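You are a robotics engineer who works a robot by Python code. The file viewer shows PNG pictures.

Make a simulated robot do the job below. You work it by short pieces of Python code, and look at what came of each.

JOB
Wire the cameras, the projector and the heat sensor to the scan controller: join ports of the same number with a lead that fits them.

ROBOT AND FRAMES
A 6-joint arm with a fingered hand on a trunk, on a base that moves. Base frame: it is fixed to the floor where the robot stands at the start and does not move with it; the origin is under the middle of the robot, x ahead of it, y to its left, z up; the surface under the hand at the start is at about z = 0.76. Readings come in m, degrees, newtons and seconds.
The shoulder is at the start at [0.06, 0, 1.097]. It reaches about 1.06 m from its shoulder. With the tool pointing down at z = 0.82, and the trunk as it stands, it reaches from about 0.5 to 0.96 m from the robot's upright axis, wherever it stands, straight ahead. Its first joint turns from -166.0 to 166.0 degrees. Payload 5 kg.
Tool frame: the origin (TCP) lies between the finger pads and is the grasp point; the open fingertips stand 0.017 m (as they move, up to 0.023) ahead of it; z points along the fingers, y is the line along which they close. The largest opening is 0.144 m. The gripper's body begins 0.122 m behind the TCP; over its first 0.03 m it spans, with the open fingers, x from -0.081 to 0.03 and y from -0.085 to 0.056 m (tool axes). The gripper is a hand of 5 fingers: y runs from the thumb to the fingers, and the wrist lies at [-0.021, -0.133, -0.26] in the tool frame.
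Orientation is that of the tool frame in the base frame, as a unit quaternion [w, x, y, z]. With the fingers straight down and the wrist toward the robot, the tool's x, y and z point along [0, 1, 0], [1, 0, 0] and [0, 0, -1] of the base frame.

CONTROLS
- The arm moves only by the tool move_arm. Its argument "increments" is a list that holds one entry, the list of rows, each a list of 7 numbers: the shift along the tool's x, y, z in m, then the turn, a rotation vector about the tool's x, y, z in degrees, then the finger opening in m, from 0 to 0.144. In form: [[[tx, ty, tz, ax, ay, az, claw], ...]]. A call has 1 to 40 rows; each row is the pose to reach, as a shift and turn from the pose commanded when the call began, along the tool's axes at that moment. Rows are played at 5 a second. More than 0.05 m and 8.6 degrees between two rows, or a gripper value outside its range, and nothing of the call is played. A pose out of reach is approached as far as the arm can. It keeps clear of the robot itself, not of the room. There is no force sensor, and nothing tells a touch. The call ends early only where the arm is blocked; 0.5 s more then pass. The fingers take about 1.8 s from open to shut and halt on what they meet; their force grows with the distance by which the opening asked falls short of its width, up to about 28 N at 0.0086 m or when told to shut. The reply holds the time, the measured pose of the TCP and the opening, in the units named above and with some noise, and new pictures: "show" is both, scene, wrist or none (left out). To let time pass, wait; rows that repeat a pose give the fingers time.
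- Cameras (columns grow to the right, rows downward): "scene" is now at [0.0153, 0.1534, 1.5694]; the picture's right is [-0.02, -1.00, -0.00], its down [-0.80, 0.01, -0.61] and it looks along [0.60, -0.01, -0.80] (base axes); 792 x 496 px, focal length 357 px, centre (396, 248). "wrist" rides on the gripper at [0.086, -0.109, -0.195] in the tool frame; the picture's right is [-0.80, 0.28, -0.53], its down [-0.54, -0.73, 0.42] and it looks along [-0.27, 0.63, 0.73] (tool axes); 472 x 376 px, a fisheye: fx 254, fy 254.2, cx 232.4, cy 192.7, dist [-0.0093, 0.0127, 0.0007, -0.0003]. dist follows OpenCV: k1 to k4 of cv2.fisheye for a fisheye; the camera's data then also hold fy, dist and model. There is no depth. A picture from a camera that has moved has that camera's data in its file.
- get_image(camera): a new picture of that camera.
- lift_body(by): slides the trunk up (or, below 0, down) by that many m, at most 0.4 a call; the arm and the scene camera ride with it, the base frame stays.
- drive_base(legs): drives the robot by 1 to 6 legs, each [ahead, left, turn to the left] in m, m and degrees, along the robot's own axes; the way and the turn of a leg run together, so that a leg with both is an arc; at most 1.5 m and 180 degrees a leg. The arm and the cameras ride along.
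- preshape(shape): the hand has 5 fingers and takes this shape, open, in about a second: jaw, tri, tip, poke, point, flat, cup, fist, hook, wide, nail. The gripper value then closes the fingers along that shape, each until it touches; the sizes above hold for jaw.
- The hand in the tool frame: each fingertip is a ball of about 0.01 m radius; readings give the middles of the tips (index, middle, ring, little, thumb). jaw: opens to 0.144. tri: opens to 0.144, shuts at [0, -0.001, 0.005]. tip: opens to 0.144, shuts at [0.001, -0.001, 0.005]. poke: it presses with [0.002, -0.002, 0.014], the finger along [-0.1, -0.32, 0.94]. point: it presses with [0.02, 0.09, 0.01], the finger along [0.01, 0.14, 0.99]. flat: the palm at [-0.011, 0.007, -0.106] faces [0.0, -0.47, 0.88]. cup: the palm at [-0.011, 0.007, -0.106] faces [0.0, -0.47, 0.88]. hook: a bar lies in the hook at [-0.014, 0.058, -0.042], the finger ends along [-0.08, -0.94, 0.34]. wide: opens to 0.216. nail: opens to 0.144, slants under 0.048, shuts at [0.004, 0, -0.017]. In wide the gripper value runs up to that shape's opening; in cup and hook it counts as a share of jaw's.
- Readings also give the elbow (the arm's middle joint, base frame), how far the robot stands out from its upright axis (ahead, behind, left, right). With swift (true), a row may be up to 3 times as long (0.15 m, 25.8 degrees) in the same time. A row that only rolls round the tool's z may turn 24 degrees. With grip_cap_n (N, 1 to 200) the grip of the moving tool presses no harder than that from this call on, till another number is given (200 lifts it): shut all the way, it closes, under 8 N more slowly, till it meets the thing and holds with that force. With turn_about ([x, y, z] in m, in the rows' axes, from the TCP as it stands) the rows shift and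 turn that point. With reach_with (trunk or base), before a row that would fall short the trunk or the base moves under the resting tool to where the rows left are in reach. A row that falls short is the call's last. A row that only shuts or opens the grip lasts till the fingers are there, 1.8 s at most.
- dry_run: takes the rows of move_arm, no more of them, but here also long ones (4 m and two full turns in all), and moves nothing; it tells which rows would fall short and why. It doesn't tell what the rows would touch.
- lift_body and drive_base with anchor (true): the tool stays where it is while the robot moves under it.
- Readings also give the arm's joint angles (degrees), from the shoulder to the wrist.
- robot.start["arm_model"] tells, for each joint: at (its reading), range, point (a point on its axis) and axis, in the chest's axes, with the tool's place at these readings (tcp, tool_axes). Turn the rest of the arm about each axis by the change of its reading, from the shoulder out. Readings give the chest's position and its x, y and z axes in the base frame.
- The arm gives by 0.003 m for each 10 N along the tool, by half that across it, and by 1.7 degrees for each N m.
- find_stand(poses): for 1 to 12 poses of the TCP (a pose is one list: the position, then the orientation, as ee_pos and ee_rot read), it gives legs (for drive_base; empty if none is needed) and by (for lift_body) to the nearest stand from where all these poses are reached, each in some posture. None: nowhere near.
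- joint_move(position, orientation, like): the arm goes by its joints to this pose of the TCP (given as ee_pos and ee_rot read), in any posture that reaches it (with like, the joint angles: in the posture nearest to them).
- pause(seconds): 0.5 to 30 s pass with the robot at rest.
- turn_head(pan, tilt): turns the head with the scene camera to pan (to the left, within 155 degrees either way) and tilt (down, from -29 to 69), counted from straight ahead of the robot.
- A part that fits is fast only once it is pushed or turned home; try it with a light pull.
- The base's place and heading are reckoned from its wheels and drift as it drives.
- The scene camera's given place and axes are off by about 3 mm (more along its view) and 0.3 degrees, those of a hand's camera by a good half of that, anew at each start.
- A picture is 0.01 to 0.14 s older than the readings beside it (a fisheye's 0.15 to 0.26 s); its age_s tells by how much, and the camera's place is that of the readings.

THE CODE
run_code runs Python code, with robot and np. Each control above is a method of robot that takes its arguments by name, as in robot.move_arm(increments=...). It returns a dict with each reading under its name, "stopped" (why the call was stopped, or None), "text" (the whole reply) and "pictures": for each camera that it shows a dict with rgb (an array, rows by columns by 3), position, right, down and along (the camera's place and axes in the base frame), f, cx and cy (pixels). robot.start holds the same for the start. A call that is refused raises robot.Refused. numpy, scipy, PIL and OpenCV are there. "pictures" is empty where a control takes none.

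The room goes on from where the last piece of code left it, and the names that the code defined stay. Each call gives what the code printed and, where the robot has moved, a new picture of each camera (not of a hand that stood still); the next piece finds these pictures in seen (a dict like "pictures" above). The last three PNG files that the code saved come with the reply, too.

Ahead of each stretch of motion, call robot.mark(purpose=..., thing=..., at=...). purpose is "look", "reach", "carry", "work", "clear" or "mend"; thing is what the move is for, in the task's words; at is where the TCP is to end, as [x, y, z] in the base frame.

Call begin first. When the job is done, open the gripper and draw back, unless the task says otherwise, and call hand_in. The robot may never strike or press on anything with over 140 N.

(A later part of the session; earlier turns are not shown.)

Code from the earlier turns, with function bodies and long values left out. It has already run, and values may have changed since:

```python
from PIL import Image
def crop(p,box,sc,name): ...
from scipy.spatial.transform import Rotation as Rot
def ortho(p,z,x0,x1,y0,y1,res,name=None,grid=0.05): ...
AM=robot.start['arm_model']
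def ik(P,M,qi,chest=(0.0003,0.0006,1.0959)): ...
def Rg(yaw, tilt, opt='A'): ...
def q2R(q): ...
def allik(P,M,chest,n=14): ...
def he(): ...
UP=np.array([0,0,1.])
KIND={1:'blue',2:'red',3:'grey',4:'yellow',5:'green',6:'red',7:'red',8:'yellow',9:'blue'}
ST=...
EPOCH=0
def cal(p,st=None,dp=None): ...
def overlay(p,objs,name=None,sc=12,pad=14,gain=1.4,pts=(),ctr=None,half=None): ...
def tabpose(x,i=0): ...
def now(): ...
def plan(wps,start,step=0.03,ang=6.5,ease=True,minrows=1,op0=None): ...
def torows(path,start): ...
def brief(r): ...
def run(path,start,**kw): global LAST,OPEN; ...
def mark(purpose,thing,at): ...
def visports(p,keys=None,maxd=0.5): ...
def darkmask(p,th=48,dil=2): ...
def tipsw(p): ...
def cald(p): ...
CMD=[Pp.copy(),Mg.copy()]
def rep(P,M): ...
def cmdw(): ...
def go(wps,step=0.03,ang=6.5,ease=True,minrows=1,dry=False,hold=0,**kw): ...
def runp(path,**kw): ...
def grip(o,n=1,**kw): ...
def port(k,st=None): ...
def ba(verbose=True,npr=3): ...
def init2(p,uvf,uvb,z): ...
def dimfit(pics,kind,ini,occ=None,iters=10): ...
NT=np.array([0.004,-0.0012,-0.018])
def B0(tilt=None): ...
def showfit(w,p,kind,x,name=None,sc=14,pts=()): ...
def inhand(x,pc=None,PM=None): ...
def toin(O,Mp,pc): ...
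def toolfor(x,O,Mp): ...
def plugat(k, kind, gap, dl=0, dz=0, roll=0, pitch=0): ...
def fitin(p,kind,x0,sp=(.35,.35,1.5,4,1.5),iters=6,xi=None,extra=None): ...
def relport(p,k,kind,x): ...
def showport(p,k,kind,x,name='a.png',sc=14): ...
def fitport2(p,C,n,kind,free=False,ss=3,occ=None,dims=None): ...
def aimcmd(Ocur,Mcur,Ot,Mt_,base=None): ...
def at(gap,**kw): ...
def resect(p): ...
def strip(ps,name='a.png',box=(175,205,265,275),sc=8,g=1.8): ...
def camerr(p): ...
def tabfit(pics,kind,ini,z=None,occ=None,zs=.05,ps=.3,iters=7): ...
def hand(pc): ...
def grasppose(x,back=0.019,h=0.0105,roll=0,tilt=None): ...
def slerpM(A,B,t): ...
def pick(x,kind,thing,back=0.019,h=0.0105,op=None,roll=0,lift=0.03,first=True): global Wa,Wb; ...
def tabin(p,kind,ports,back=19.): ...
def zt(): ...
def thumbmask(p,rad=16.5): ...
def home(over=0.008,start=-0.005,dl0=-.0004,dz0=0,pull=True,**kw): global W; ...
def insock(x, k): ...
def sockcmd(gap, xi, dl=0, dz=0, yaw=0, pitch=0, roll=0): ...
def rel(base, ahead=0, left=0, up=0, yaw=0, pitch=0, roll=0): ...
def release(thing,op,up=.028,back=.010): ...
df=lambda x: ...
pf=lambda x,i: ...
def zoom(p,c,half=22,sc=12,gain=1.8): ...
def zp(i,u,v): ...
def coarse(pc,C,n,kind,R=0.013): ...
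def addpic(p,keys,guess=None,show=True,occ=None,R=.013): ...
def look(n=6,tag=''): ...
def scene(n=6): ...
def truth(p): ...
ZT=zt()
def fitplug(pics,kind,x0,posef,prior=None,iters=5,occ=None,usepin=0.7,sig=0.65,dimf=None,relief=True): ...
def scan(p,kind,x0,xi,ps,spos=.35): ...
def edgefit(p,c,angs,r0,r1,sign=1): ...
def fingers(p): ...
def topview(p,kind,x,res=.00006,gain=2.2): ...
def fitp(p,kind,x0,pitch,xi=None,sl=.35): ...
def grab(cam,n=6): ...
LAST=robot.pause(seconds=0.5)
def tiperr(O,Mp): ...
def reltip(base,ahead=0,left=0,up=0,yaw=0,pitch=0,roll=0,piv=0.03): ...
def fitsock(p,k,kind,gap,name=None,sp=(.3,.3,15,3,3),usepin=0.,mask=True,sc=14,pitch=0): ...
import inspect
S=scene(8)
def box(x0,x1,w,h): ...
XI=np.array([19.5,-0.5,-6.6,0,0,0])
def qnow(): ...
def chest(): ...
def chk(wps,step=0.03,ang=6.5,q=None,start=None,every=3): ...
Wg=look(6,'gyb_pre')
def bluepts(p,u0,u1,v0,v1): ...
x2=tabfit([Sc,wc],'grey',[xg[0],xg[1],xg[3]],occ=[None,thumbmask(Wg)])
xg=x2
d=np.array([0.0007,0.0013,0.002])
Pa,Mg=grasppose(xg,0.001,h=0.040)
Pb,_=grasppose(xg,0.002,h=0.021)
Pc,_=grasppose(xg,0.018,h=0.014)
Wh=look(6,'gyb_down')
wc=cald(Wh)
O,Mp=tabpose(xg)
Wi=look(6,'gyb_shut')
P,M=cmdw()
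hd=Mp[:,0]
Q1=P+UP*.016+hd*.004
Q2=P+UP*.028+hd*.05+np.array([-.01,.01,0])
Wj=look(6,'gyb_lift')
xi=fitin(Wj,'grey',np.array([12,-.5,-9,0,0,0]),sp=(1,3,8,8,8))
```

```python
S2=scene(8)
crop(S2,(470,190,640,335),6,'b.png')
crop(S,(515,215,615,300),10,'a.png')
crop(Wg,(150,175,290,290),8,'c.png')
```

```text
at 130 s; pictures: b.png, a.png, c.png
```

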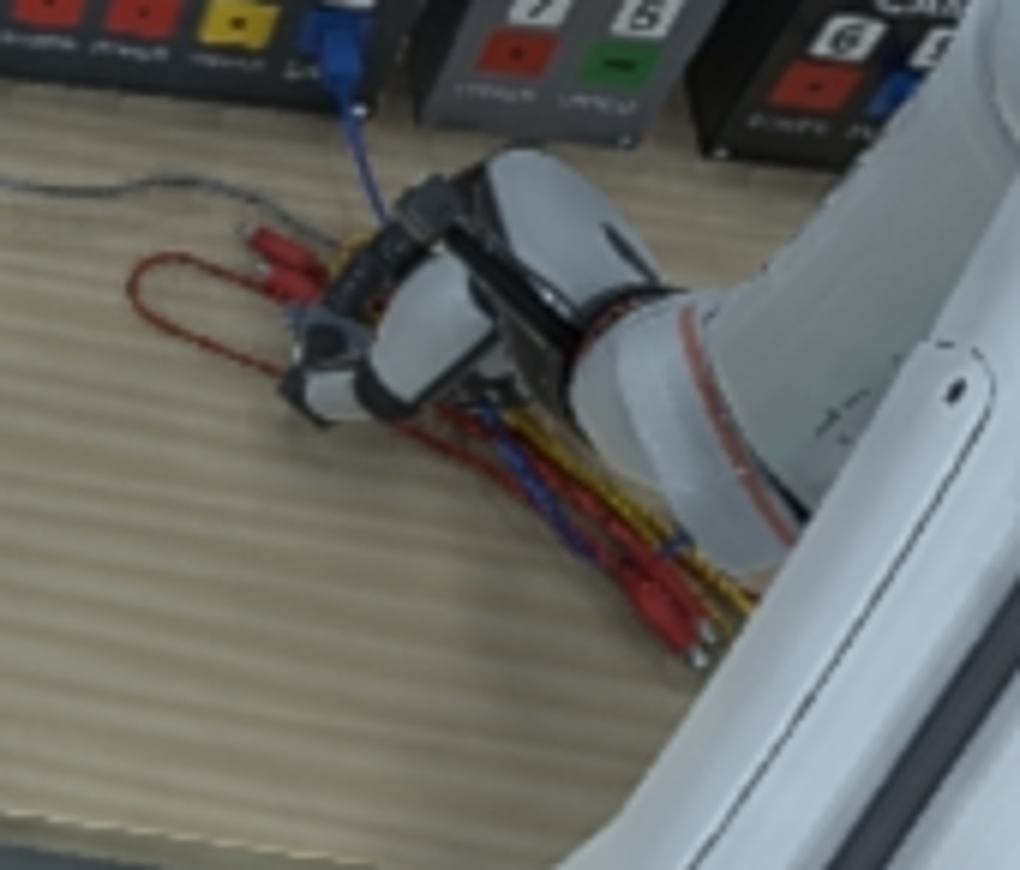

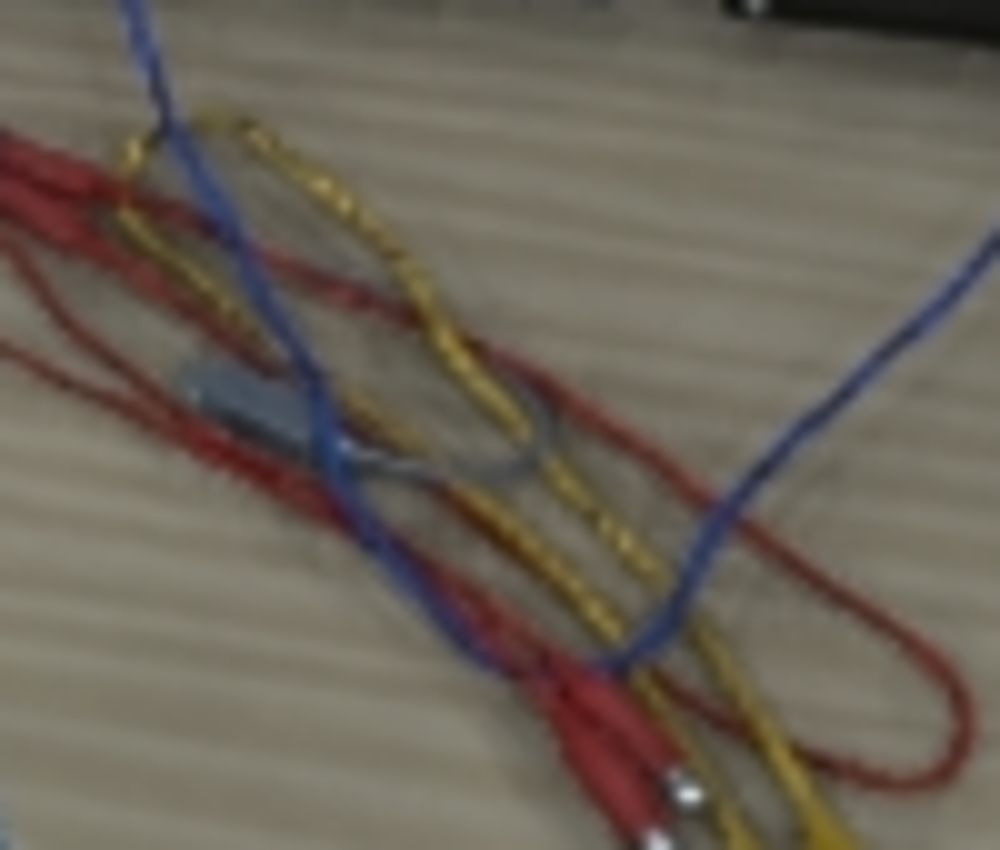

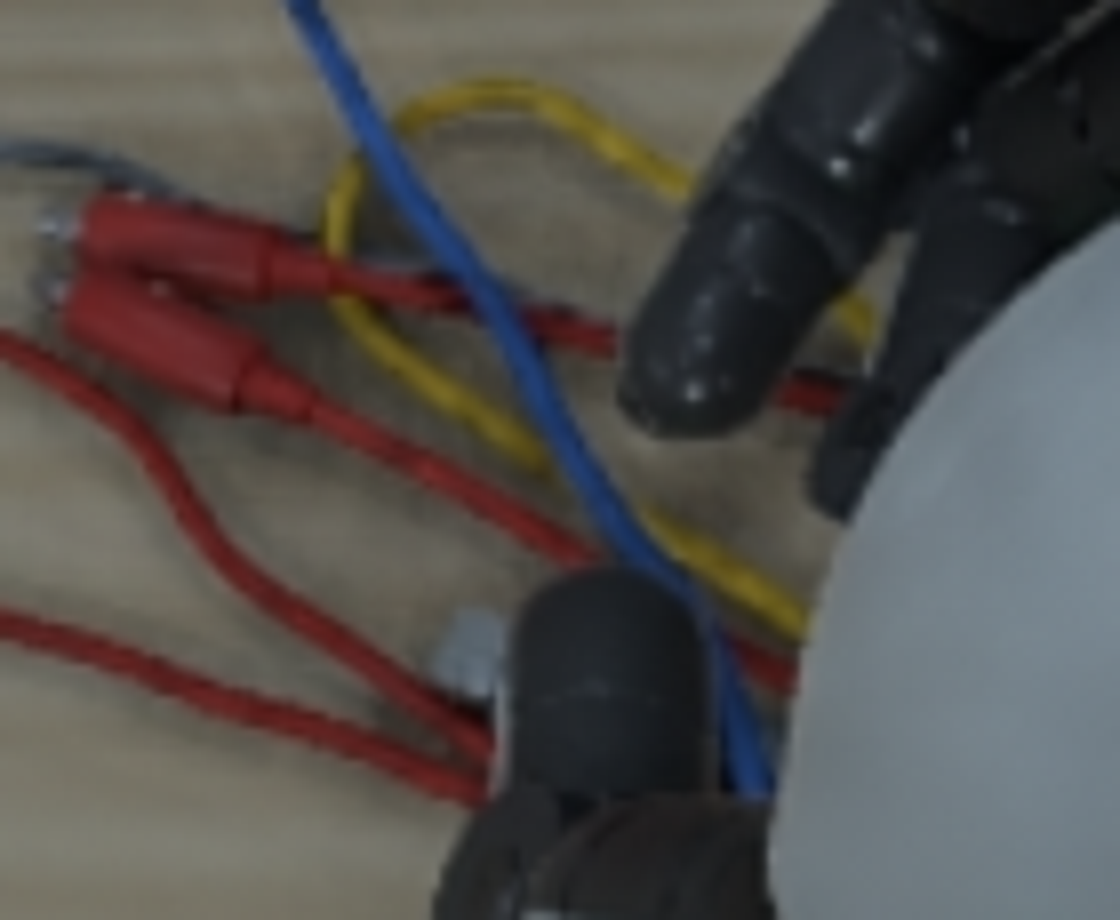

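```python
def pp(x,y,yaw,roll=0,tilt=30):
    return grasppose([x*1e3,y*1e3,ZT*1e3+6,yaw,0],0.005,roll=roll,tilt=tilt)
tasks={kk:toolfor(XI,*plugat(kk,KIND[int(kk[1])],0.0)) for kk in ('d3','c1','d1','c5','c4','d4','c2','d2','d5')}
tasks.update(b1=pp(.525,.23,-94),b2=pp(.48,.235,-94),g1=pp(.71,.225,-103),g2=pp(.668,.235,-103),y1=pp(.745,.085,-9),y2=pp(.735,.04,-9),r1=pp(.805,.395,-7),r2=pp(.795,.353,-7))
for ch in ((0.03,0.35),(0.05,0.45),(0.07,0.55),(0.09,0.62)):
    print(ch)
    for nm,(P,M) in tasks.items():
        s=[q for q in allik(P,M,(ch[0],ch[1],1.096),n=8) if q[5]<0]
        print('   ',nm,[q.round(0)[[0,1,3,4,5,6]].astype(int).tolist() for q in s])
ortho(cal(S2),ZT,0.25,1.0,-0.1,0.85,0.001,'a.png');
```

```text
(0.03, 0.35)
    d3 [[-3, 50, 86, 128, -55, -3]]
    c1 [[7, 48, 90, 119, -47, -6]]
    d1 [[-15, 56, 74, 141, -68, 0]]
    c5 [[24, 51, 85, 111, -34, -19]]
    c4 [[20, 47, 92, 107, -37, -10]]
    d4 [[-12, 52, 84, 135, -63, 2]]
    c2 [[11, 49, 89, 116, -44, -9]]
    d2 [[-18, 60, 68, 146, -73, 0]]
    d5 [[48, 82, 26, 163, -35, -91]]
    b1 []
    b2 []
    g1 []
    g2 [[0, 81, 35, -144, -137, 76]]
    y1 [[12, 49, 99, 100, -41, 8]]
    y2 [[17, 50, 99, 95, -38, 7]]
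    r1 [[-18, 57, 82, 135, -63, 8]]
    r2 [[-15, 55, 87, 129, -59, 8]]
(0.05, 0.45)
    d3 [[7, 48, 90, 119, -47, -6]]
    c1 [[17, 48, 90, 112, -40, -11]]
    d1 [[-6, 51, 85, 131, -58, -2]]
    c5 [[33, 55, 77, 113, -28, -32]]
    c4 [[30, 50, 86, 105, -30, -20]]
    d4 [[-3, 47, 91, 125, -54, 0]]
    c2 [[21, 50, 87, 111, -37, -15]]
    d2 [[-10, 53, 80, 136, -62, -1]]
    d5 []
    b1 []
    b2 []
    g1 []
    g2 [[8, 77, 43, -155, -127, 64]]
    y1 [[23, 50, 97, 91, -34, 5]]
    y2 [[27, 51, 95, 87, -31, 2]]
    r1 [[-9, 52, 92, 122, -54, 9]]
    r2 [[-5, 51, 96, 117, -51, 10]]
(0.07, 0.55)
    d3 [[17, 48, 90, 112, -40, -11]]
    c1 [[26, 51, 85, 109, -33, -19]]
    d1 [[3, 48, 90, 122, -50, -4]]
    c5 [[41, 62, 63, 128, -25, -55]]
    c4 [[38, 56, 76, 112, -24, -37]]
    d4 [[7, 46, 95, 116, -46, -3]]
    c2 [[30, 53, 81, 110, -30, -26]]
    d2 []
    d5 []
    b1 []
    b2 []
    g1 []
    g2 [[16, 77, 43, -163, -123, 55]]
    y1 [[32, 53, 90, 85, -27, -2]]
    y2 [[37, 55, 86, 85, -24, -8]]
    r1 [[1, 50, 98, 110, -47, 10]]
    r2 [[5, 49, 100, 104, -44, 10]]
(0.09, 0.62)
    d3 [[24, 49, 88, 108, -34, -15]]
    c1 [[33, 53, 81, 109, -28, -27]]
    d1 [[10, 47, 93, 115, -44, -5]]
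    c5 [[46, 69, 50, 145, -25, -76]]
    c4 [[44, 60, 66, 125, -21, -56]]
    d4 [[15, 45, 97, 109, -40, -4]]
    c2 [[36, 56, 75, 114, -26, -36]]
    d2 [[6, 47, 92, 119, -48, -4]]
    d5 []
    b1 []
    b2 [[28, 49, 101, 161, -79, 38]]
    g1 []
    g2 []
    y1 [[39, 56, 84, 84, -22, -10]]
    y2 [[43, 59, 79, 89, -19, -19]]
    r1 [[8, 48, 102, 100, -42, 11]]
    r2 [[13, 48, 102, 95, -39, 10]]
at 130 s; pictures: a.png
```

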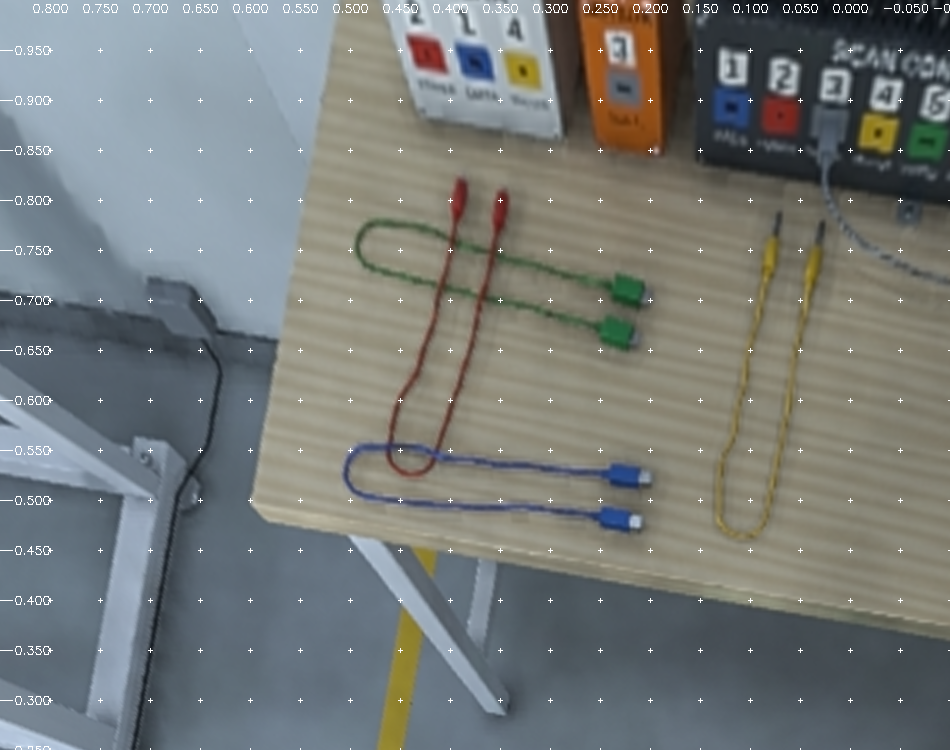

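```python
def sol(P,M,ch,br):
    az=-np.degrees(np.arctan2(P[1]-ch[1],P[0]-ch[0])); out=[]
    inis=[[az,50,0,90,120,-55,0],[az,50,0,90,150,-90,40],[az,50,0,90,90,-30,-10]] if br<0 else [[az,50,0,90,-50,60,-160],[az,50,0,90,0,100,-130],[az,50,0,90,-60,40,160]]
    for qi in inis:
        q,e=ik(P,M,qi,ch)
        if e<1e-3 and q[5]*br>0 and not any(abs(q-s).max()<2 for s in out): out.append(q)
    return [q.round(0)[[0,1,3,4,5,6]].astype(int).tolist() for q in out]
for ch in ((0.0,0.0,1.18),(0.03,0.2,1.18),(0.05,0.4,1.18),(0.12,0.66,1.18)):
    print(ch)
    for nm,(P,M) in tasks.items(): print('   ',nm,sol(P,M,ch,-1),sol(P,M,ch,1))
```

```text
(0.0, 0.0, 1.18)
    d3 [[-31, 87, 28, 161, -93, 5]] [[-31, 87, 28, -75, 93, 129]]
    c1 [[-24, 70, 61, 147, -75, 7]] [[-24, 70, 61, -75, 75, 146]]
    d1 [] []
    c5 [[-10, 59, 84, 126, -57, 9]] [[-10, 59, 84, -84, 57, 158]]
    c4 [[-14, 59, 85, 130, -60, 11]] [[-14, 59, 85, -82, 60, 159]]
    d4 [] []
    c2 [[-21, 67, 69, 142, -69, 8]] [[-21, 67, 69, -76, 69, 149]]
    d2 [] []
    d5 [[22, 57, 90, 94, -35, 3]] [[22, 57, 90, -104, 35, 165]]
    b1 [] []
    b2 [] [[-34, 76, 58, -34, 112, -170]]
    g1 [] []
    g2 [] []
    y1 [[-23, 67, 78, 135, -64, 17]] [[-23, 67, 78, -80, 64, 162]]
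    y2 [[-19, 64, 84, 129, -60, 18]] [[-19, 64, 84, -83, 60, 166]]
    r1 [] []
    r2 [] []
(0.03, 0.2, 1.18)
    d3 [[-16, 63, 75, 136, -64, 7]] [[-16, 63, 75, -79, 64, 153]]
    c1 [[-8, 59, 85, 124, -55, 8]] [[-8, 59, 85, -85, 55, 159]]
    d1 [[-27, 75, 51, 152, -80, 6]] [[-27, 75, 51, -74, 80, 140]]
    c5 [[10, 56, 91, 105, -43, 6]] [[10, 56, 91, -98, 43, 164]]
    c4 [[5, 54, 96, 106, -46, 11]] [[5, 54, 96, -98, 46, 168]]
    d4 [[-25, 68, 66, 145, -73, 9]] [[-25, 68, 66, -75, 73, 149]]
    c2 [[-3, 57, 88, 119, -52, 8]] [[-3, 57, 88, -88, 52, 161]]
    d2 [[-29, 83, 35, 158, -89, 5]] [[-29, 83, 35, -74, 89, 132]]
    d5 [[39, 66, 69, 100, -22, -26]] [[39, 66, 69, -91, 22, 143]]
    b1 [] []
    b2 [] [[-18, 62, 90, -34, 88, -168]]
    g1 [] []
    g2 [] []
    y1 [[-4, 60, 96, 108, -50, 22]] []
    y2 [[1, 59, 98, 101, -47, 23]] []
    r1 [[-30, 77, 56, 148, -75, 11]] [[-30, 77, 56, -74, 75, 149]]
    r2 [[-28, 72, 66, 142, -70, 13]] [[-28, 72, 66, -76, 70, 154]]
(0.05, 0.4, 1.18)
    d3 [[2, 58, 87, 115, -49, 5]] [[2, 58, 87, -90, 49, 160]]
    c1 [[12, 57, 89, 105, -42, 4]] [[12, 57, 89, -97, 42, 162]]
    d1 [[-11, 62, 79, 130, -59, 6]] [[-11, 62, 79, -81, 59, 154]]
    c5 [[29, 61, 79, 97, -30, -10]] [[29, 61, 79, -99, 30, 155]]
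    c4 [[25, 57, 88, 92, -33, 1]] [[25, 57, 88, -105, 33, 164]]
    d4 [[-8, 58, 87, 124, -55, 9]] [[-8, 58, 87, -86, 55, 160]]
    c2 [[16, 58, 87, 102, -39, 1]] [[16, 58, 87, -98, 39, 161]]
    d2 [[-15, 64, 73, 135, -63, 5]] [[-15, 64, 73, -79, 63, 151]]
    d5 [] []
    b1 [] []
    b2 [] [[3, 58, 99, -47, 78, -171]]
    g1 [] []
    g2 [] [[4, 88, 34, -62, 125, 159]]
    y1 [[18, 60, 95, 85, -39, 19]] []
    y2 [[22, 61, 94, 80, -36, 19]] []
    r1 [[-14, 64, 84, 123, -56, 15]] [[-14, 64, 84, -87, 56, 166]]
    r2 [[-10, 63, 89, 117, -53, 17]] [[-10, 63, 89, -91, 53, 169]]
(0.12, 0.66, 1.18)
    d3 [[28, 58, 87, 90, -31, -1]] [[28, 58, 87, -106, 31, 163]]
    c1 [[37, 62, 77, 91, -24, -13]] [[37, 62, 77, -101, 24, 154]]
    d1 [[15, 55, 94, 98, -40, 8]] [[15, 55, 94, -102, 40, 167]]
    c5 [[50, 82, 37, 148, -22, -83]] [[50, 82, 37, -43, 22, 86]]
    c4 [[48, 71, 59, 116, -16, -51]] [[48, 71, 59, -72, 16, 120]]
    d4 [[20, 54, 96, 91, -37, 10]] [[20, 54, 96, -108, 37, 171]]
    c2 [[41, 66, 70, 98, -21, -25]] [[41, 66, 70, -93, 21, 144]]
    d2 [[10, 55, 94, 103, -43, 9]] [[10, 55, 94, -99, 43, 166]]
    d5 [] []
    b1 [[31, 63, 88, 157, -76, 37]] []
    b2 [[33, 60, 96, 152, -71, 39]] []
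    g1 [] []
    g2 [] [[26, 88, 35, -69, 113, 149]]
    y1 [[44, 67, 77, 66, -21, 5]] []
    y2 [[47, 70, 71, 70, -16, -5]] [[47, 70, 71, -118, 16, 167]]
    r1 [[13, 58, 100, 83, -41, 25]] []
    r2 [[18, 58, 100, 78, -39, 26]] []
at 130 s; pictures: none, as the robot has not moved
```

```python
for ch in ((0.06,0.25,1.0),(0.09,0.4,1.0),(0.09,0.4,0.9),(0.12,0.55,1.0),(0.12,0.55,0.9)):
    print(ch)
    for nm,(P,M) in tasks.items(): print('   ',nm,sol(P,M,ch,-1),sol(P,M,ch,1))
print(AM)
```

```text
(0.06, 0.25, 1.0)
    d3 [[-13, 39, 91, 141, -67, -3]] [[-13, 39, 91, -76, 67, 141]]
    c1 [[-3, 34, 98, 132, -57, -7]] [[-3, 34, 98, -79, 57, 143]]
    d1 [[-24, 48, 74, 153, -81, 2]] [[-24, 48, 74, -74, 81, 135]]
    c5 [[16, 33, 100, 120, -42, -18]] [[16, 33, 100, -82, 42, 140]]
    c4 [[11, 30, 105, 120, -45, -12]] [[11, 30, 105, -83, 45, 144]]
    d4 [[-22, 42, 85, 148, -76, 2]] [[-22, 42, 85, -74, 76, 140]]
    c2 [[2, 33, 100, 129, -53, -9]] [[2, 33, 100, -80, 53, 142]]
    d2 [[-27, 53, 65, 157, -87, 2]] [[-27, 53, 65, -74, 87, 132]]
    d5 [[44, 49, 72, 139, -25, -69]] [[44, 49, 72, -54, 25, 99]]
    b1 [] []
    b2 [] []
    g1 [] [[-7, 76, 31, -86, 164, 134]]
    g2 [] [[-8, 64, 53, -62, 138, 159]]
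    y1 [[1, 33, 111, 116, -49, 4]] [[1, 33, 111, -89, 49, 158]]
    y2 [[7, 32, 112, 111, -45, 3]] [[7, 32, 112, -92, 45, 159]]
    r1 [[-28, 49, 82, 148, -75, 7]] [[-28, 48, 82, -75, 75, 145]]
    r2 [[-25, 45, 89, 143, -71, 7]] [[-25, 45, 89, -76, 71, 148]]
(0.09, 0.4, 1.0)
    d3 [[2, 33, 101, 128, -53, -9]] [[2, 33, 101, -80, 53, 143]]
    c1 [[13, 32, 102, 120, -44, -15]] [[13, 32, 102, -82, 44, 142]]
    d1 [[-12, 37, 93, 139, -65, -3]] [[-12, 37, 93, -76, 65, 142]]
    c5 [[31, 37, 93, 117, -30, -34]] [[31, 37, 93, -78, 30, 131]]
    c4 [[27, 33, 101, 113, -32, -25]] [[27, 33, 101, -84, 32, 139]]
    d4 [[-8, 33, 100, 134, -61, -3]] [[-8, 33, 100, -78, 61, 145]]
    c2 [[17, 33, 101, 118, -40, -19]] [[17, 33, 101, -82, 40, 140]]
    d2 [[-16, 40, 88, 143, -70, -1]] [[-16, 40, 88, -75, 70, 140]]
    d5 [] [[54, 73, 28, -26, 40, 55]]
    b1 [] []
    b2 [] []
    g1 [] [[5, 66, 50, -70, 136, 149]]
    g2 [] [[4, 57, 66, -61, 124, 160]]
    y1 [[19, 33, 111, 100, -37, -1]] [[19, 33, 111, -99, 37, 160]]
    y2 [[24, 34, 110, 96, -33, -3]] [[24, 34, 110, -101, 33, 160]]
    r1 [[-15, 38, 102, 132, -61, 6]] [[-15, 38, 102, -81, 61, 154]]
    r2 [[-11, 36, 106, 127, -57, 6]] [[-11, 36, 106, -83, 57, 156]]
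(0.09, 0.4, 0.9)
    d3 [[2, 24, 98, 139, -59, -21]] [[2, 24, 98, -73, 59, 127]]
    c1 [[13, 23, 99, 134, -50, -30]] [[13, 23, 99, -72, 50, 124]]
    d1 [[-12, 29, 90, 147, -73, -11]] [[-12, 29, 90, -73, 73, 129]]
    c5 [[31, 29, 90, 136, -37, -52]] [[31, 29, 90, -62, 37, 109]]
    c4 [[27, 24, 98, 132, -38, -44]] [[27, 24, 98, -67, 38, 116]]
    d4 [[-8, 24, 97, 144, -68, -12]] [[-8, 24, 97, -74, 68, 130]]
    c2 [[17, 24, 98, 134, -46, -35]] [[17, 24, 98, -70, 46, 121]]
    d2 [[-16, 32, 85, 150, -78, -8]] [[-16, 32, 85, -74, 78, 128]]
    d5 [] []
    b1 [] [[4, 25, 106, -59, 110, 164]]
    b2 [] [[3, 19, 115, -57, 106, 167]]
    g1 [] [[5, 58, 49, -84, 153, 133]]
    g2 [] [[4, 49, 65, -71, 138, 147]]
    y1 [[19, 22, 111, 119, -39, -22]] [[19, 22, 110, -81, 39, 138]]
    y2 [[24, 23, 109, 117, -35, -27]] [[24, 23, 109, -81, 35, 135]]
    r1 [[-15, 28, 101, 141, -67, -3]] [[-15, 28, 101, -76, 67, 140]]
    r2 [[-11, 25, 105, 137, -63, -5]] [[-11, 25, 105, -77, 63, 141]]
(0.12, 0.55, 1.0)
    d3 [[18, 32, 101, 118, -40, -19]] [[18, 32, 101, -83, 40, 141]]
    c1 [[28, 35, 97, 115, -32, -29]] [[28, 35, 97, -81, 32, 135]]
    d1 [[3, 32, 102, 126, -51, -9]] [[3, 32, 102, -81, 51, 144]]
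    c5 [[44, 47, 76, 135, -24, -64]] [[44, 47, 76, -58, 24, 103]]
    c4 [[41, 41, 87, 122, -23, -50]] [[41, 41, 87, -70, 23, 119]]
    d4 [[8, 29, 107, 121, -47, -10]] [[8, 29, 107, -83, 47, 146]]
    c2 [[33, 38, 92, 117, -29, -35]] [[33, 38, 92, -78, 29, 130]]
    d2 [[-1, 33, 100, 130, -55, -7]] [[-1, 33, 100, -79, 55, 143]]
    d5 [] []
    b1 [] [[21, 35, 107, -61, 89, 168]]
    b2 [] [[22, 31, 115, -61, 85, 172]]
    g1 [] [[17, 65, 50, -73, 128, 144]]
    g2 [] [[17, 57, 67, -66, 117, 153]]
    y1 [[35, 38, 103, 91, -25, -12]] [[35, 38, 103, -102, 25, 155]]
    y2 [[40, 40, 98, 91, -21, -18]] [[40, 40, 98, -99, 21, 151]]
    r1 [[1, 33, 112, 114, -48, 4]] [[1, 33, 112, -90, 48, 159]]
    r2 [[6, 32, 113, 109, -44, 3]] [[6, 32, 113, -94, 44, 160]]
(0.12, 0.55, 0.9)
    d3 [[18, 24, 98, 133, -45, -35]] [[18, 24, 98, -70, 45, 121]]
    c1 [[28, 27, 94, 134, -38, -47]] [[28, 27, 94, -65, 38, 113]]
    d1 [[3, 23, 99, 138, -58, -21]] [[3, 23, 99, -73, 58, 128]]
    c5 [[44, 40, 72, 152, -33, -79]] [[44, 40, 72, -44, 33, 84]]
    c4 [[41, 33, 84, 144, -30, -70]] [[41, 33, 84, -52, 30, 95]]
    d4 [[8, 20, 104, 135, -53, -24]] [[8, 20, 104, -73, 53, 128]]
    c2 [[33, 30, 90, 137, -35, -54]] [[33, 30, 90, -61, 35, 108]]
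    d2 [[-1, 24, 97, 140, -62, -18]] [[-1, 24, 97, -73, 62, 128]]
    d5 [] []
    b1 [] [[21, 25, 106, -65, 102, 156]]
    b2 [] [[22, 19, 114, -65, 98, 159]]
    g1 [] [[17, 58, 49, -83, 142, 130]]
    g2 [] [[17, 49, 66, -74, 130, 142]]
    y1 [[35, 27, 102, 118, -26, -41]] [[35, 27, 102, -75, 26, 126]]
    y2 [[40, 30, 98, 122, -24, -49]] [[40, 30, 98, -70, 24, 119]]
    r1 [[1, 21, 111, 128, -52, -11]] [[1, 21, 111, -80, 52, 141]]
    r2 [[6, 20, 112, 124, -48, -14]] [[6, 20, 112, -81, 48, 141]]
{'at': [55.52, 13.44, 0.0, 88.95, 15.66, 70.17, -88.09], 'range': [[-164.0, 164.0], [-84.0, 118.0], [0.0, 0.0], [2.0, 147.0], [-164.0, 164.0], [-164.0, 164.0], [-172.0, 172.0]], 'point': [[0.0595, 0.0007, -0.1714], [0.0594, 0.0008, 0.0003], [0.0733, -0.0194, 0.1035], [0.1273, -0.0981, 0.3353], [0.2046, -0.2107, 0.3455], [0.3589, -0.4353, 0.2859], [0.4011, -0.4354, 0.23]], 'axis': [[0.0006, -0.0008, -1.0], [0.8243, 0.5662, 0.0], [0.0, 0.0, 0.0], [0.8243, 0.5662, 0.0], [0.5531, -0.8053, -0.2137], [0.9922, 0.0281, 0.1214], [0.6019, -0.0012, -0.7986]], 'slides': [False, False, False, False, False, False, False], 'tcp': [0.4923, -0.4144, 0.0257], 'tool_axes': [[0.0008, 1.0, -0.0009], [1.0, -0.0008, 0.0001], [0.0001, -0.0009, -1.0]]}
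at 130 s; pictures: none, as the robot has not moved
```

```python
def solp(P,M,ch,hd=-10):
    Rz=Rot.from_rotvec([0,0,-np.radians(hd)]).as_matrix(); Pr=Rz@(P-np.array(ch)); Mr=Rz@M
    az=-np.degrees(np.arctan2(Pr[1],Pr[0]))
    q,e=ik(Pr,Mr,[az,40,0,90,-65,80,140],(0,0,0)); return q,e
res=[]
for x_ in (0.08,0.13,0.18):
  for y_ in (0.22,0.30,0.38):
    for z_ in (0.88,0.95):
        out=[]
        for nm in ('g1','g2','b1','b2','d5','d2','c5'):
            q,e=solp(*tasks[nm],(x_,y_,z_)); out.append('%s %s'%(nm,'--' if e>1e-3 else '%d/%d/%d/%d'%(q[3],q[4],q[5],q[6])))
        print(x_,y_,z_,' | '.join(out))
```

```text
0.08 0.22 0.88 g1 -- | g2 56/-76/158/144 | b1 98/-52/123/170 | b2 -- | d5 79/-45/32/86 | d2 59/-77/101/118 | c5 102/-70/51/122
0.08 0.22 0.95 g1 40/-82/163/138 | g2 58/-62/142/159 | b1 -- | b2 -- | d5 82/-55/25/100 | d2 63/-75/94/126 | c5 105/-78/46/135
0.08 0.3 0.88 g1 -- | g2 60/-74/150/145 | b1 102/-55/119/166 | b2 111/-52/115/170 | d5 62/-35/36/70 | d2 71/-75/91/122 | c5 97/-67/45/116
0.08 0.3 0.95 g1 45/-77/153/141 | g2 62/-63/137/157 | b1 -- | b2 -- | d5 65/-40/28/80 | d2 74/-74/85/130 | c5 100/-76/40/130
0.08 0.38 0.88 g1 -- | g2 61/-75/146/142 | b1 103/-59/115/162 | b2 112/-57/111/165 | d5 32/-28/48/52 | d2 79/-73/82/123 | c5 90/-62/40/108
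0.08 0.38 0.95 g1 45/-78/148/139 | g2 63/-66/133/153 | b1 105/-54/104/170 | b2 -- | d5 39/-28/38/59 | d2 82/-73/76/132 | c5 93/-71/35/122
0.13 0.22 0.88 g1 60/-72/153/148 | g2 72/-61/141/160 | b1 -- | b2 -- | d5 87/-45/27/86 | d2 72/-76/98/125 | c5 111/-72/48/125
0.13 0.22 0.95 g1 62/-60/139/161 | g2 74/-52/129/169 | b1 -- | b2 -- | d5 90/-58/20/104 | d2 76/-74/91/133 | c5 114/-81/43/140
0.13 0.3 0.88 g1 63/-72/147/147 | g2 76/-63/137/157 | b1 112/-52/114/170 | b2 -- | d5 72/-33/30/69 | d2 83/-74/89/128 | c5 106/-69/41/119
0.13 0.3 0.95 g1 65/-62/134/158 | g2 77/-55/125/166 | b1 -- | b2 -- | d5 75/-39/22/81 | d2 86/-73/82/136 | c5 109/-80/37/135
0.13 0.38 0.88 g1 64/-74/143/144 | g2 76/-66/134/153 | b1 113/-57/111/165 | b2 121/-55/108/168 | d5 49/-24/38/53 | d2 91/-73/80/128 | c5 99/-63/36/111
0.13 0.38 0.95 g1 65/-65/131/154 | g2 78/-58/123/162 | b1 -- | b2 -- | d5 54/-26/30/60 | d2 94/-74/74/138 | c5 102/-76/31/128
0.18 0.22 0.88 g1 75/-60/139/161 | g2 85/-54/132/168 | b1 -- | b2 -- | d5 95/-43/22/85 | d2 83/-75/96/130 | c5 120/-73/46/127
0.18 0.22 0.95 g1 77/-51/127/170 | g2 -- | b1 -- | b2 -- | d5 98/-61/16/108 | d2 86/-73/89/139 | c5 123/-84/41/144
0.18 0.3 0.88 g1 78/-62/135/158 | g2 89/-57/128/164 | b1 -- | b2 -- | d5 80/-29/25/66 | d2 93/-74/88/132 | c5 115/-71/38/122
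0.18 0.3 0.95 g1 80/-54/123/167 | g2 -- | b1 -- | b2 -- | d5 83/-38/17/80 | d2 96/-73/81/141 | c5 118/-84/34/140
0.18 0.38 0.88 g1 79/-65/132/154 | g2 89/-60/125/160 | b1 122/-55/107/168 | b2 130/-54/106/169 | d5 60/-20/32/51 | d2 101/-73/79/133 | c5 108/-65/32/113
0.18 0.38 0.95 g1 80/-58/121/163 | g2 91/-54/115/168 | b1 -- | b2 -- | d5 64/-21/24/57 | d2 104/-74/73/142 | c5 111/-81/27/133
at 130 s; pictures: none, as the robot has not moved
```

```python
P,M=cmdw()
Q=np.array([0.635,-0.135,0.822]); Mq=Rg(42,30)
mark('carry','grey lead, second plug to sensor port 3',[0.765,0.245,0.822])
go([(Q,Mq,0.0)],step=0.03,grip_cap_n=200)
Wk=look(4,'gyb_mid'); S3=scene(4)
crop(S3,(400,170,660,335),4,'b.png')
xi=fitin(Wk,'grey',xi,sp=(1,2,8,8,8))
showfit(cald(Wk),Wk,'grey',xi,'a.png',sc=14);
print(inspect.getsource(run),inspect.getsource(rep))
```

```text
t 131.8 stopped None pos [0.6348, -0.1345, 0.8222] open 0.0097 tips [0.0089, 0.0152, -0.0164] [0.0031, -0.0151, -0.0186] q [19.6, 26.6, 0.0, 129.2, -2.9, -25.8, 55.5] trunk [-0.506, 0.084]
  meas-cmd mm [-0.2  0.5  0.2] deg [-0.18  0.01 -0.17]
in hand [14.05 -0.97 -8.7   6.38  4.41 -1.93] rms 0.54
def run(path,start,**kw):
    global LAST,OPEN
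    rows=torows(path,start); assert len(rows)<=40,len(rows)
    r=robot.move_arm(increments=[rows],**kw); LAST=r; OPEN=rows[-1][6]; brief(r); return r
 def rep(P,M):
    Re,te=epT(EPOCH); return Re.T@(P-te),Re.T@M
at 132 s; pictures: scene, wrist, b.png, a.png
```

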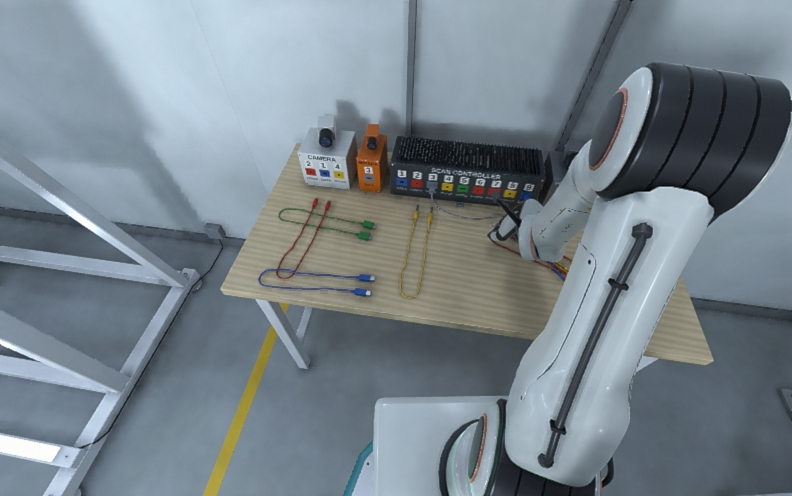

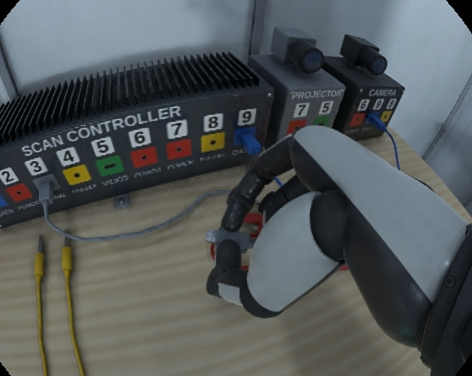

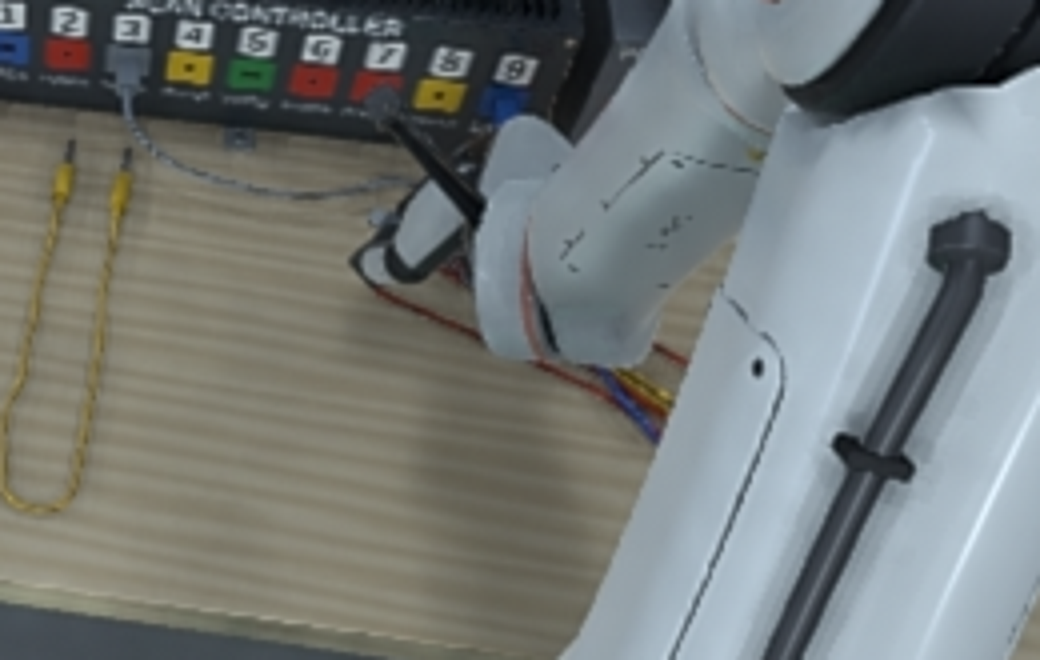

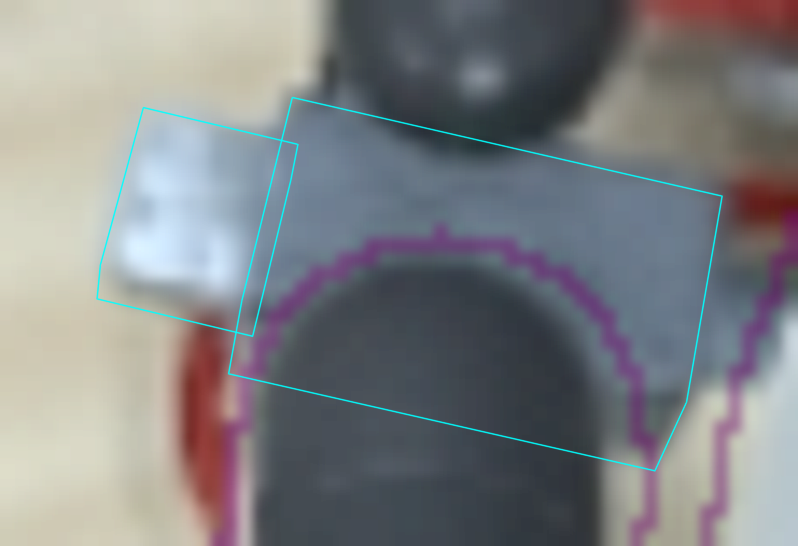

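```python
def newepoch(r,before):
    # keep the commanded pose in the reported frame after the base or trunk has moved
    global EPOCH,LAST
    LAST=r
    def T(rr):
        x,y,h=rr['robot x, y, heading']; return Rot.from_rotvec([0,0,np.radians(h)]).as_matrix(),np.array([x,y,0.])
    R0,t0=T(before); R1,t1=T(r)
    P=R1@R0.T@(CMD[0]-t0)+t1; M=R1@R0.T@CMD[1]; CMD[:]=P,M
    prev=ST['ep'][EPOCH].copy(); EPOCH+=1; ST['ep'][EPOCH]=prev
    print('base',r['robot x, y, heading'],'meas-cmd',((np.array(r['ee_pos'])-P)*1e3).round(1),np.degrees(Rot.from_matrix(q2R(r['ee_rot'])@M.T).as_rotvec()).round(2),r['stopped'])
bef=LAST
r=robot.drive_base(legs=[[0.06,0.22,0]]); newepoch(r,bef)
Wl=look(4,'drv1'); S4=scene(4)
Image.fromarray(Wl['rgb']).resize((944,752),Image.BICUBIC).save('a.png')
crop(S4,(440,170,760,400),3.5,'b.png')
```

```text
base [0.0615, 0.225, -0.4] meas-cmd [ 1.  -3.1 -1. ] [-0.26  0.01 -0.04] None
at 134 s; pictures: scene, wrist, a.png, b.png
```

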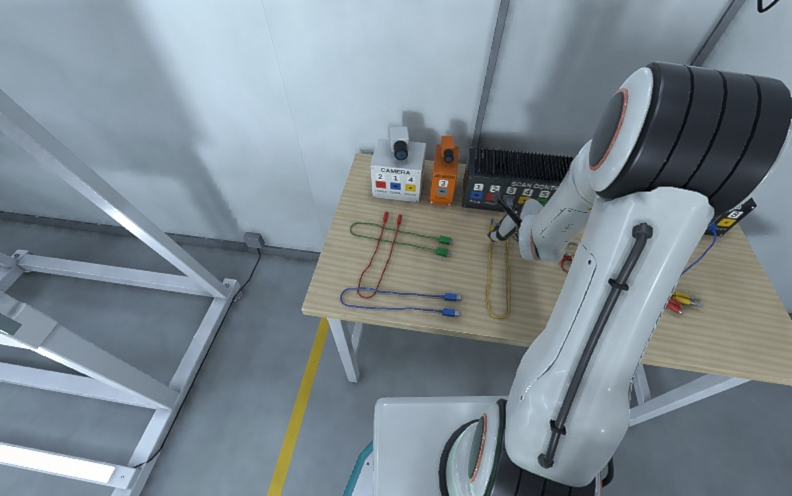

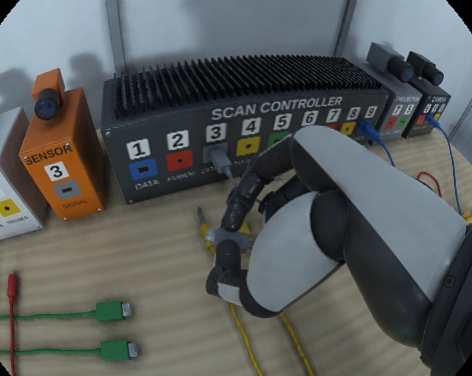

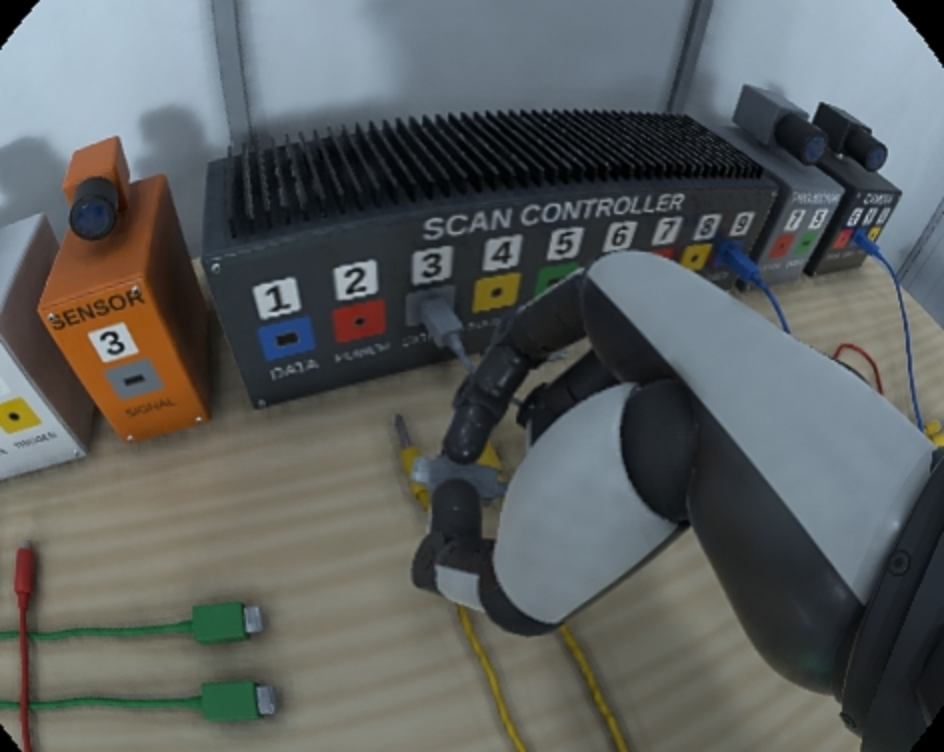

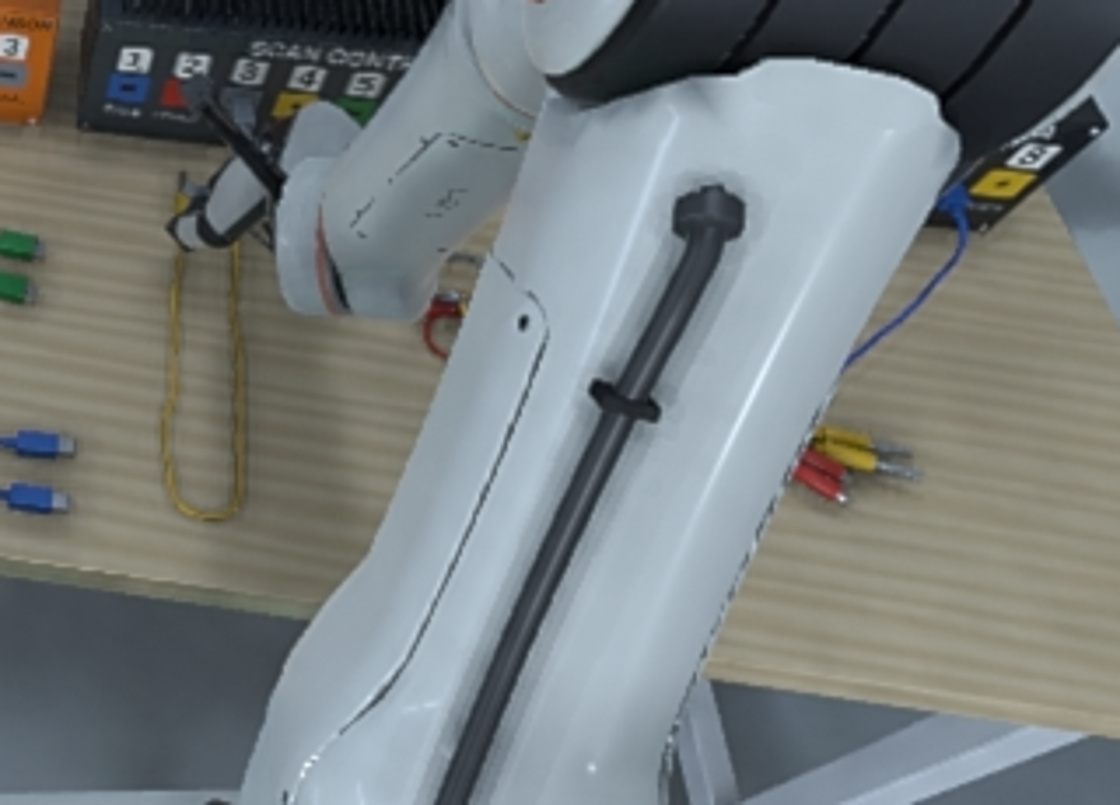

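```python
addpic(Wl,['d4','d3','c1','c2','c4','c8'],R=.02); ba(npr=1)
crop(Wl,(85,290,150,370),12,'a.png')
wl=cald(Wl)
ortho(wl,ZT+.005,.64,.74,.18,.28,.0001,'b.png',.02);
```

```text
d4 [0.56 2.74] rms 4.3  | d3 [0.69 2.  ] rms 3.4  | c1 [1.03 1.43] rms 4.3  | c2 [0.85 1.16] rms 4.6  | c4 [0.86 0.56] rms 4.2  | c8 [-0.28 -0.64] rms 9.3 REJ | 
w [ 1.56  1.99 -0.43] [-0.21  0.14 -0.15] sd [0.26 0.71 0.86] [0.05 0.04 0.04]
s [4.79 1.17 3.91] [-0.36 -0.01 -0.08] z 0.8190 +- 0.0011 ctl [ 0.7965 -0.06  ] -9.88 ep {1: [-0.02, -1.5, 0.09]}
  drv1 5 rms px 0.02 max 0.05 [-0.01  0.35  0.48] [ 0.015  0.096 -0.187]
at 134 s; pictures: a.png, b.png
```

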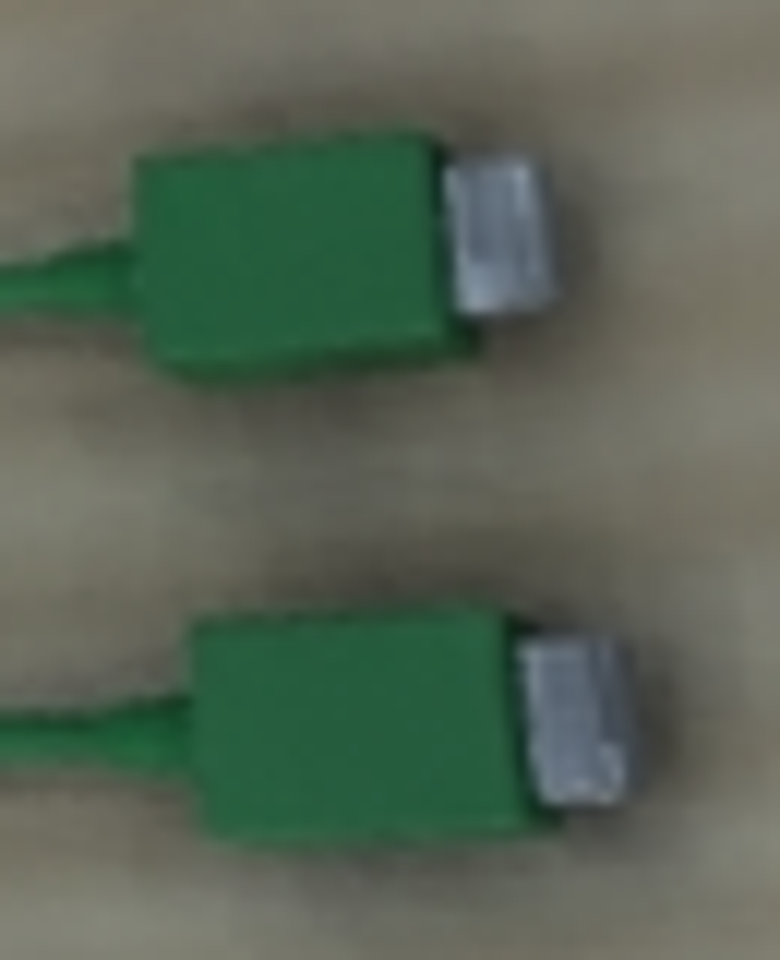

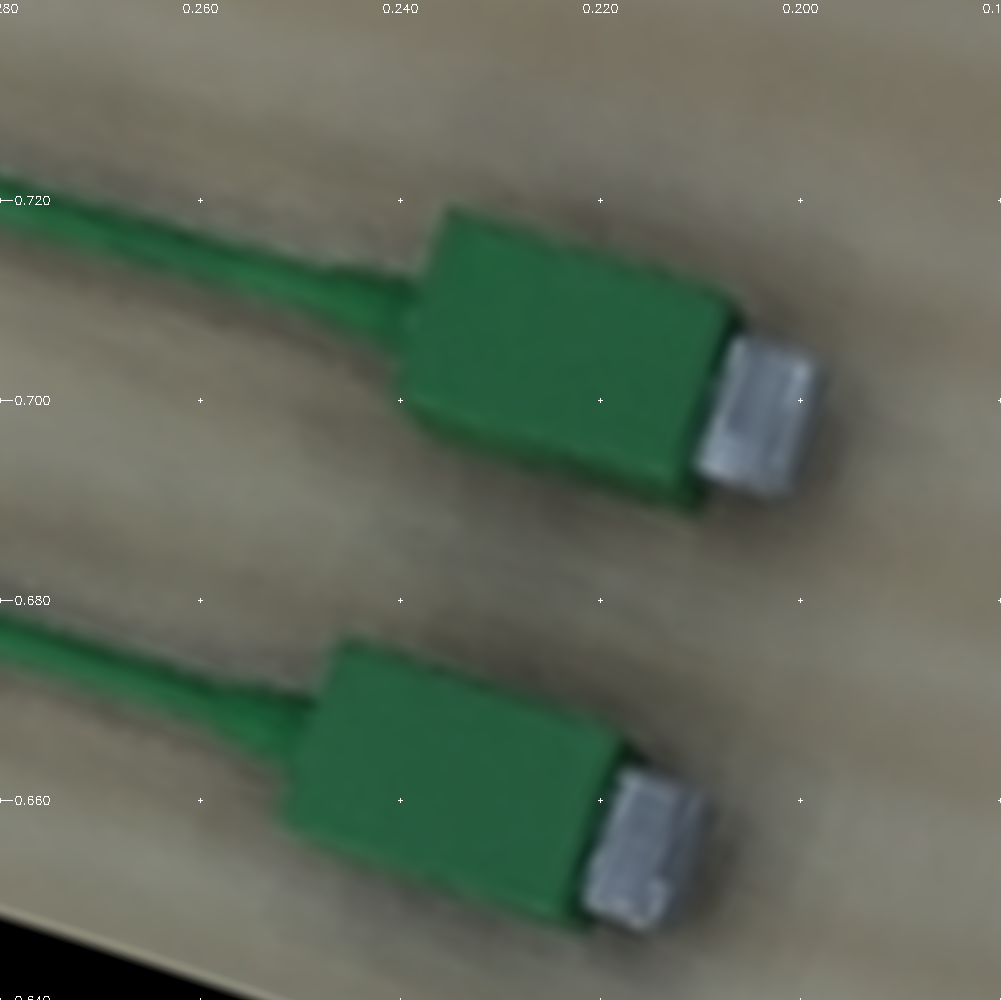

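```python
ZT=zt()
bef=LAST
mark('carry','grey lead, second plug to sensor port 3',[0.765,0.245,0.822])
r=robot.drive_base(legs=[[0.065,0.16,0]]); newepoch(r,bef)
Wm=look(4,'drv2'); S5=scene(4)
addpic(Wm,visports(Wm,['d2','d1','d4','d3','c1','c2','c4']),R=.02); ba(npr=1)
xi=fitin(Wm,'grey',xi,sp=(.5,1,8,8,3))
showfit(cald(Wm),Wm,'grey',xi,'b.png',sc=14)
Image.fromarray(Wm['rgb']).resize((944,752),Image.BICUBIC).save('a.png')
```

```text
base [0.1282, 0.3914, -0.1] meas-cmd [ 1.2 -8.9 -0.2] [-0.03 -0.05 -0.15] None
(settled after 6 pictures)
d2 [5.28 1.43] rms 4.4  | d1 [5.67 1.43] rms 3.8  | d4 [5.84 1.42] rms 3.8  | d3 [7.62 1.22] rms 2.8  | c1 [-8.63  4.64] rms 11.9 REJ | c2 [ 3.18 -1.65] rms 10.9 REJ | c4 [11.54  1.39] rms 10.8 REJ | 
w [ 1.61  2.05 -0.5 ] [-0.21  0.14 -0.15] sd [0.27 0.71 0.87] [0.05 0.04 0.04]
s [4.75 1.22 3.69] [-0.36 -0.01 -0.08] z 0.8189 +- 0.0011 ctl [ 0.7965 -0.0599] -9.89 ep {2: [-1.54, -3.94, 0.0]}
  drv2 4 rms px 0.10 max 0.19 [ 2.34 -0.02 -0.1 ] [ 0.005  0.045 -0.015]
in hand [ 15.94  -0.37 -12.1   -3.78  -4.    -3.24] rms 0.6
at 139 s; pictures: scene, wrist, b.png, a.png
```

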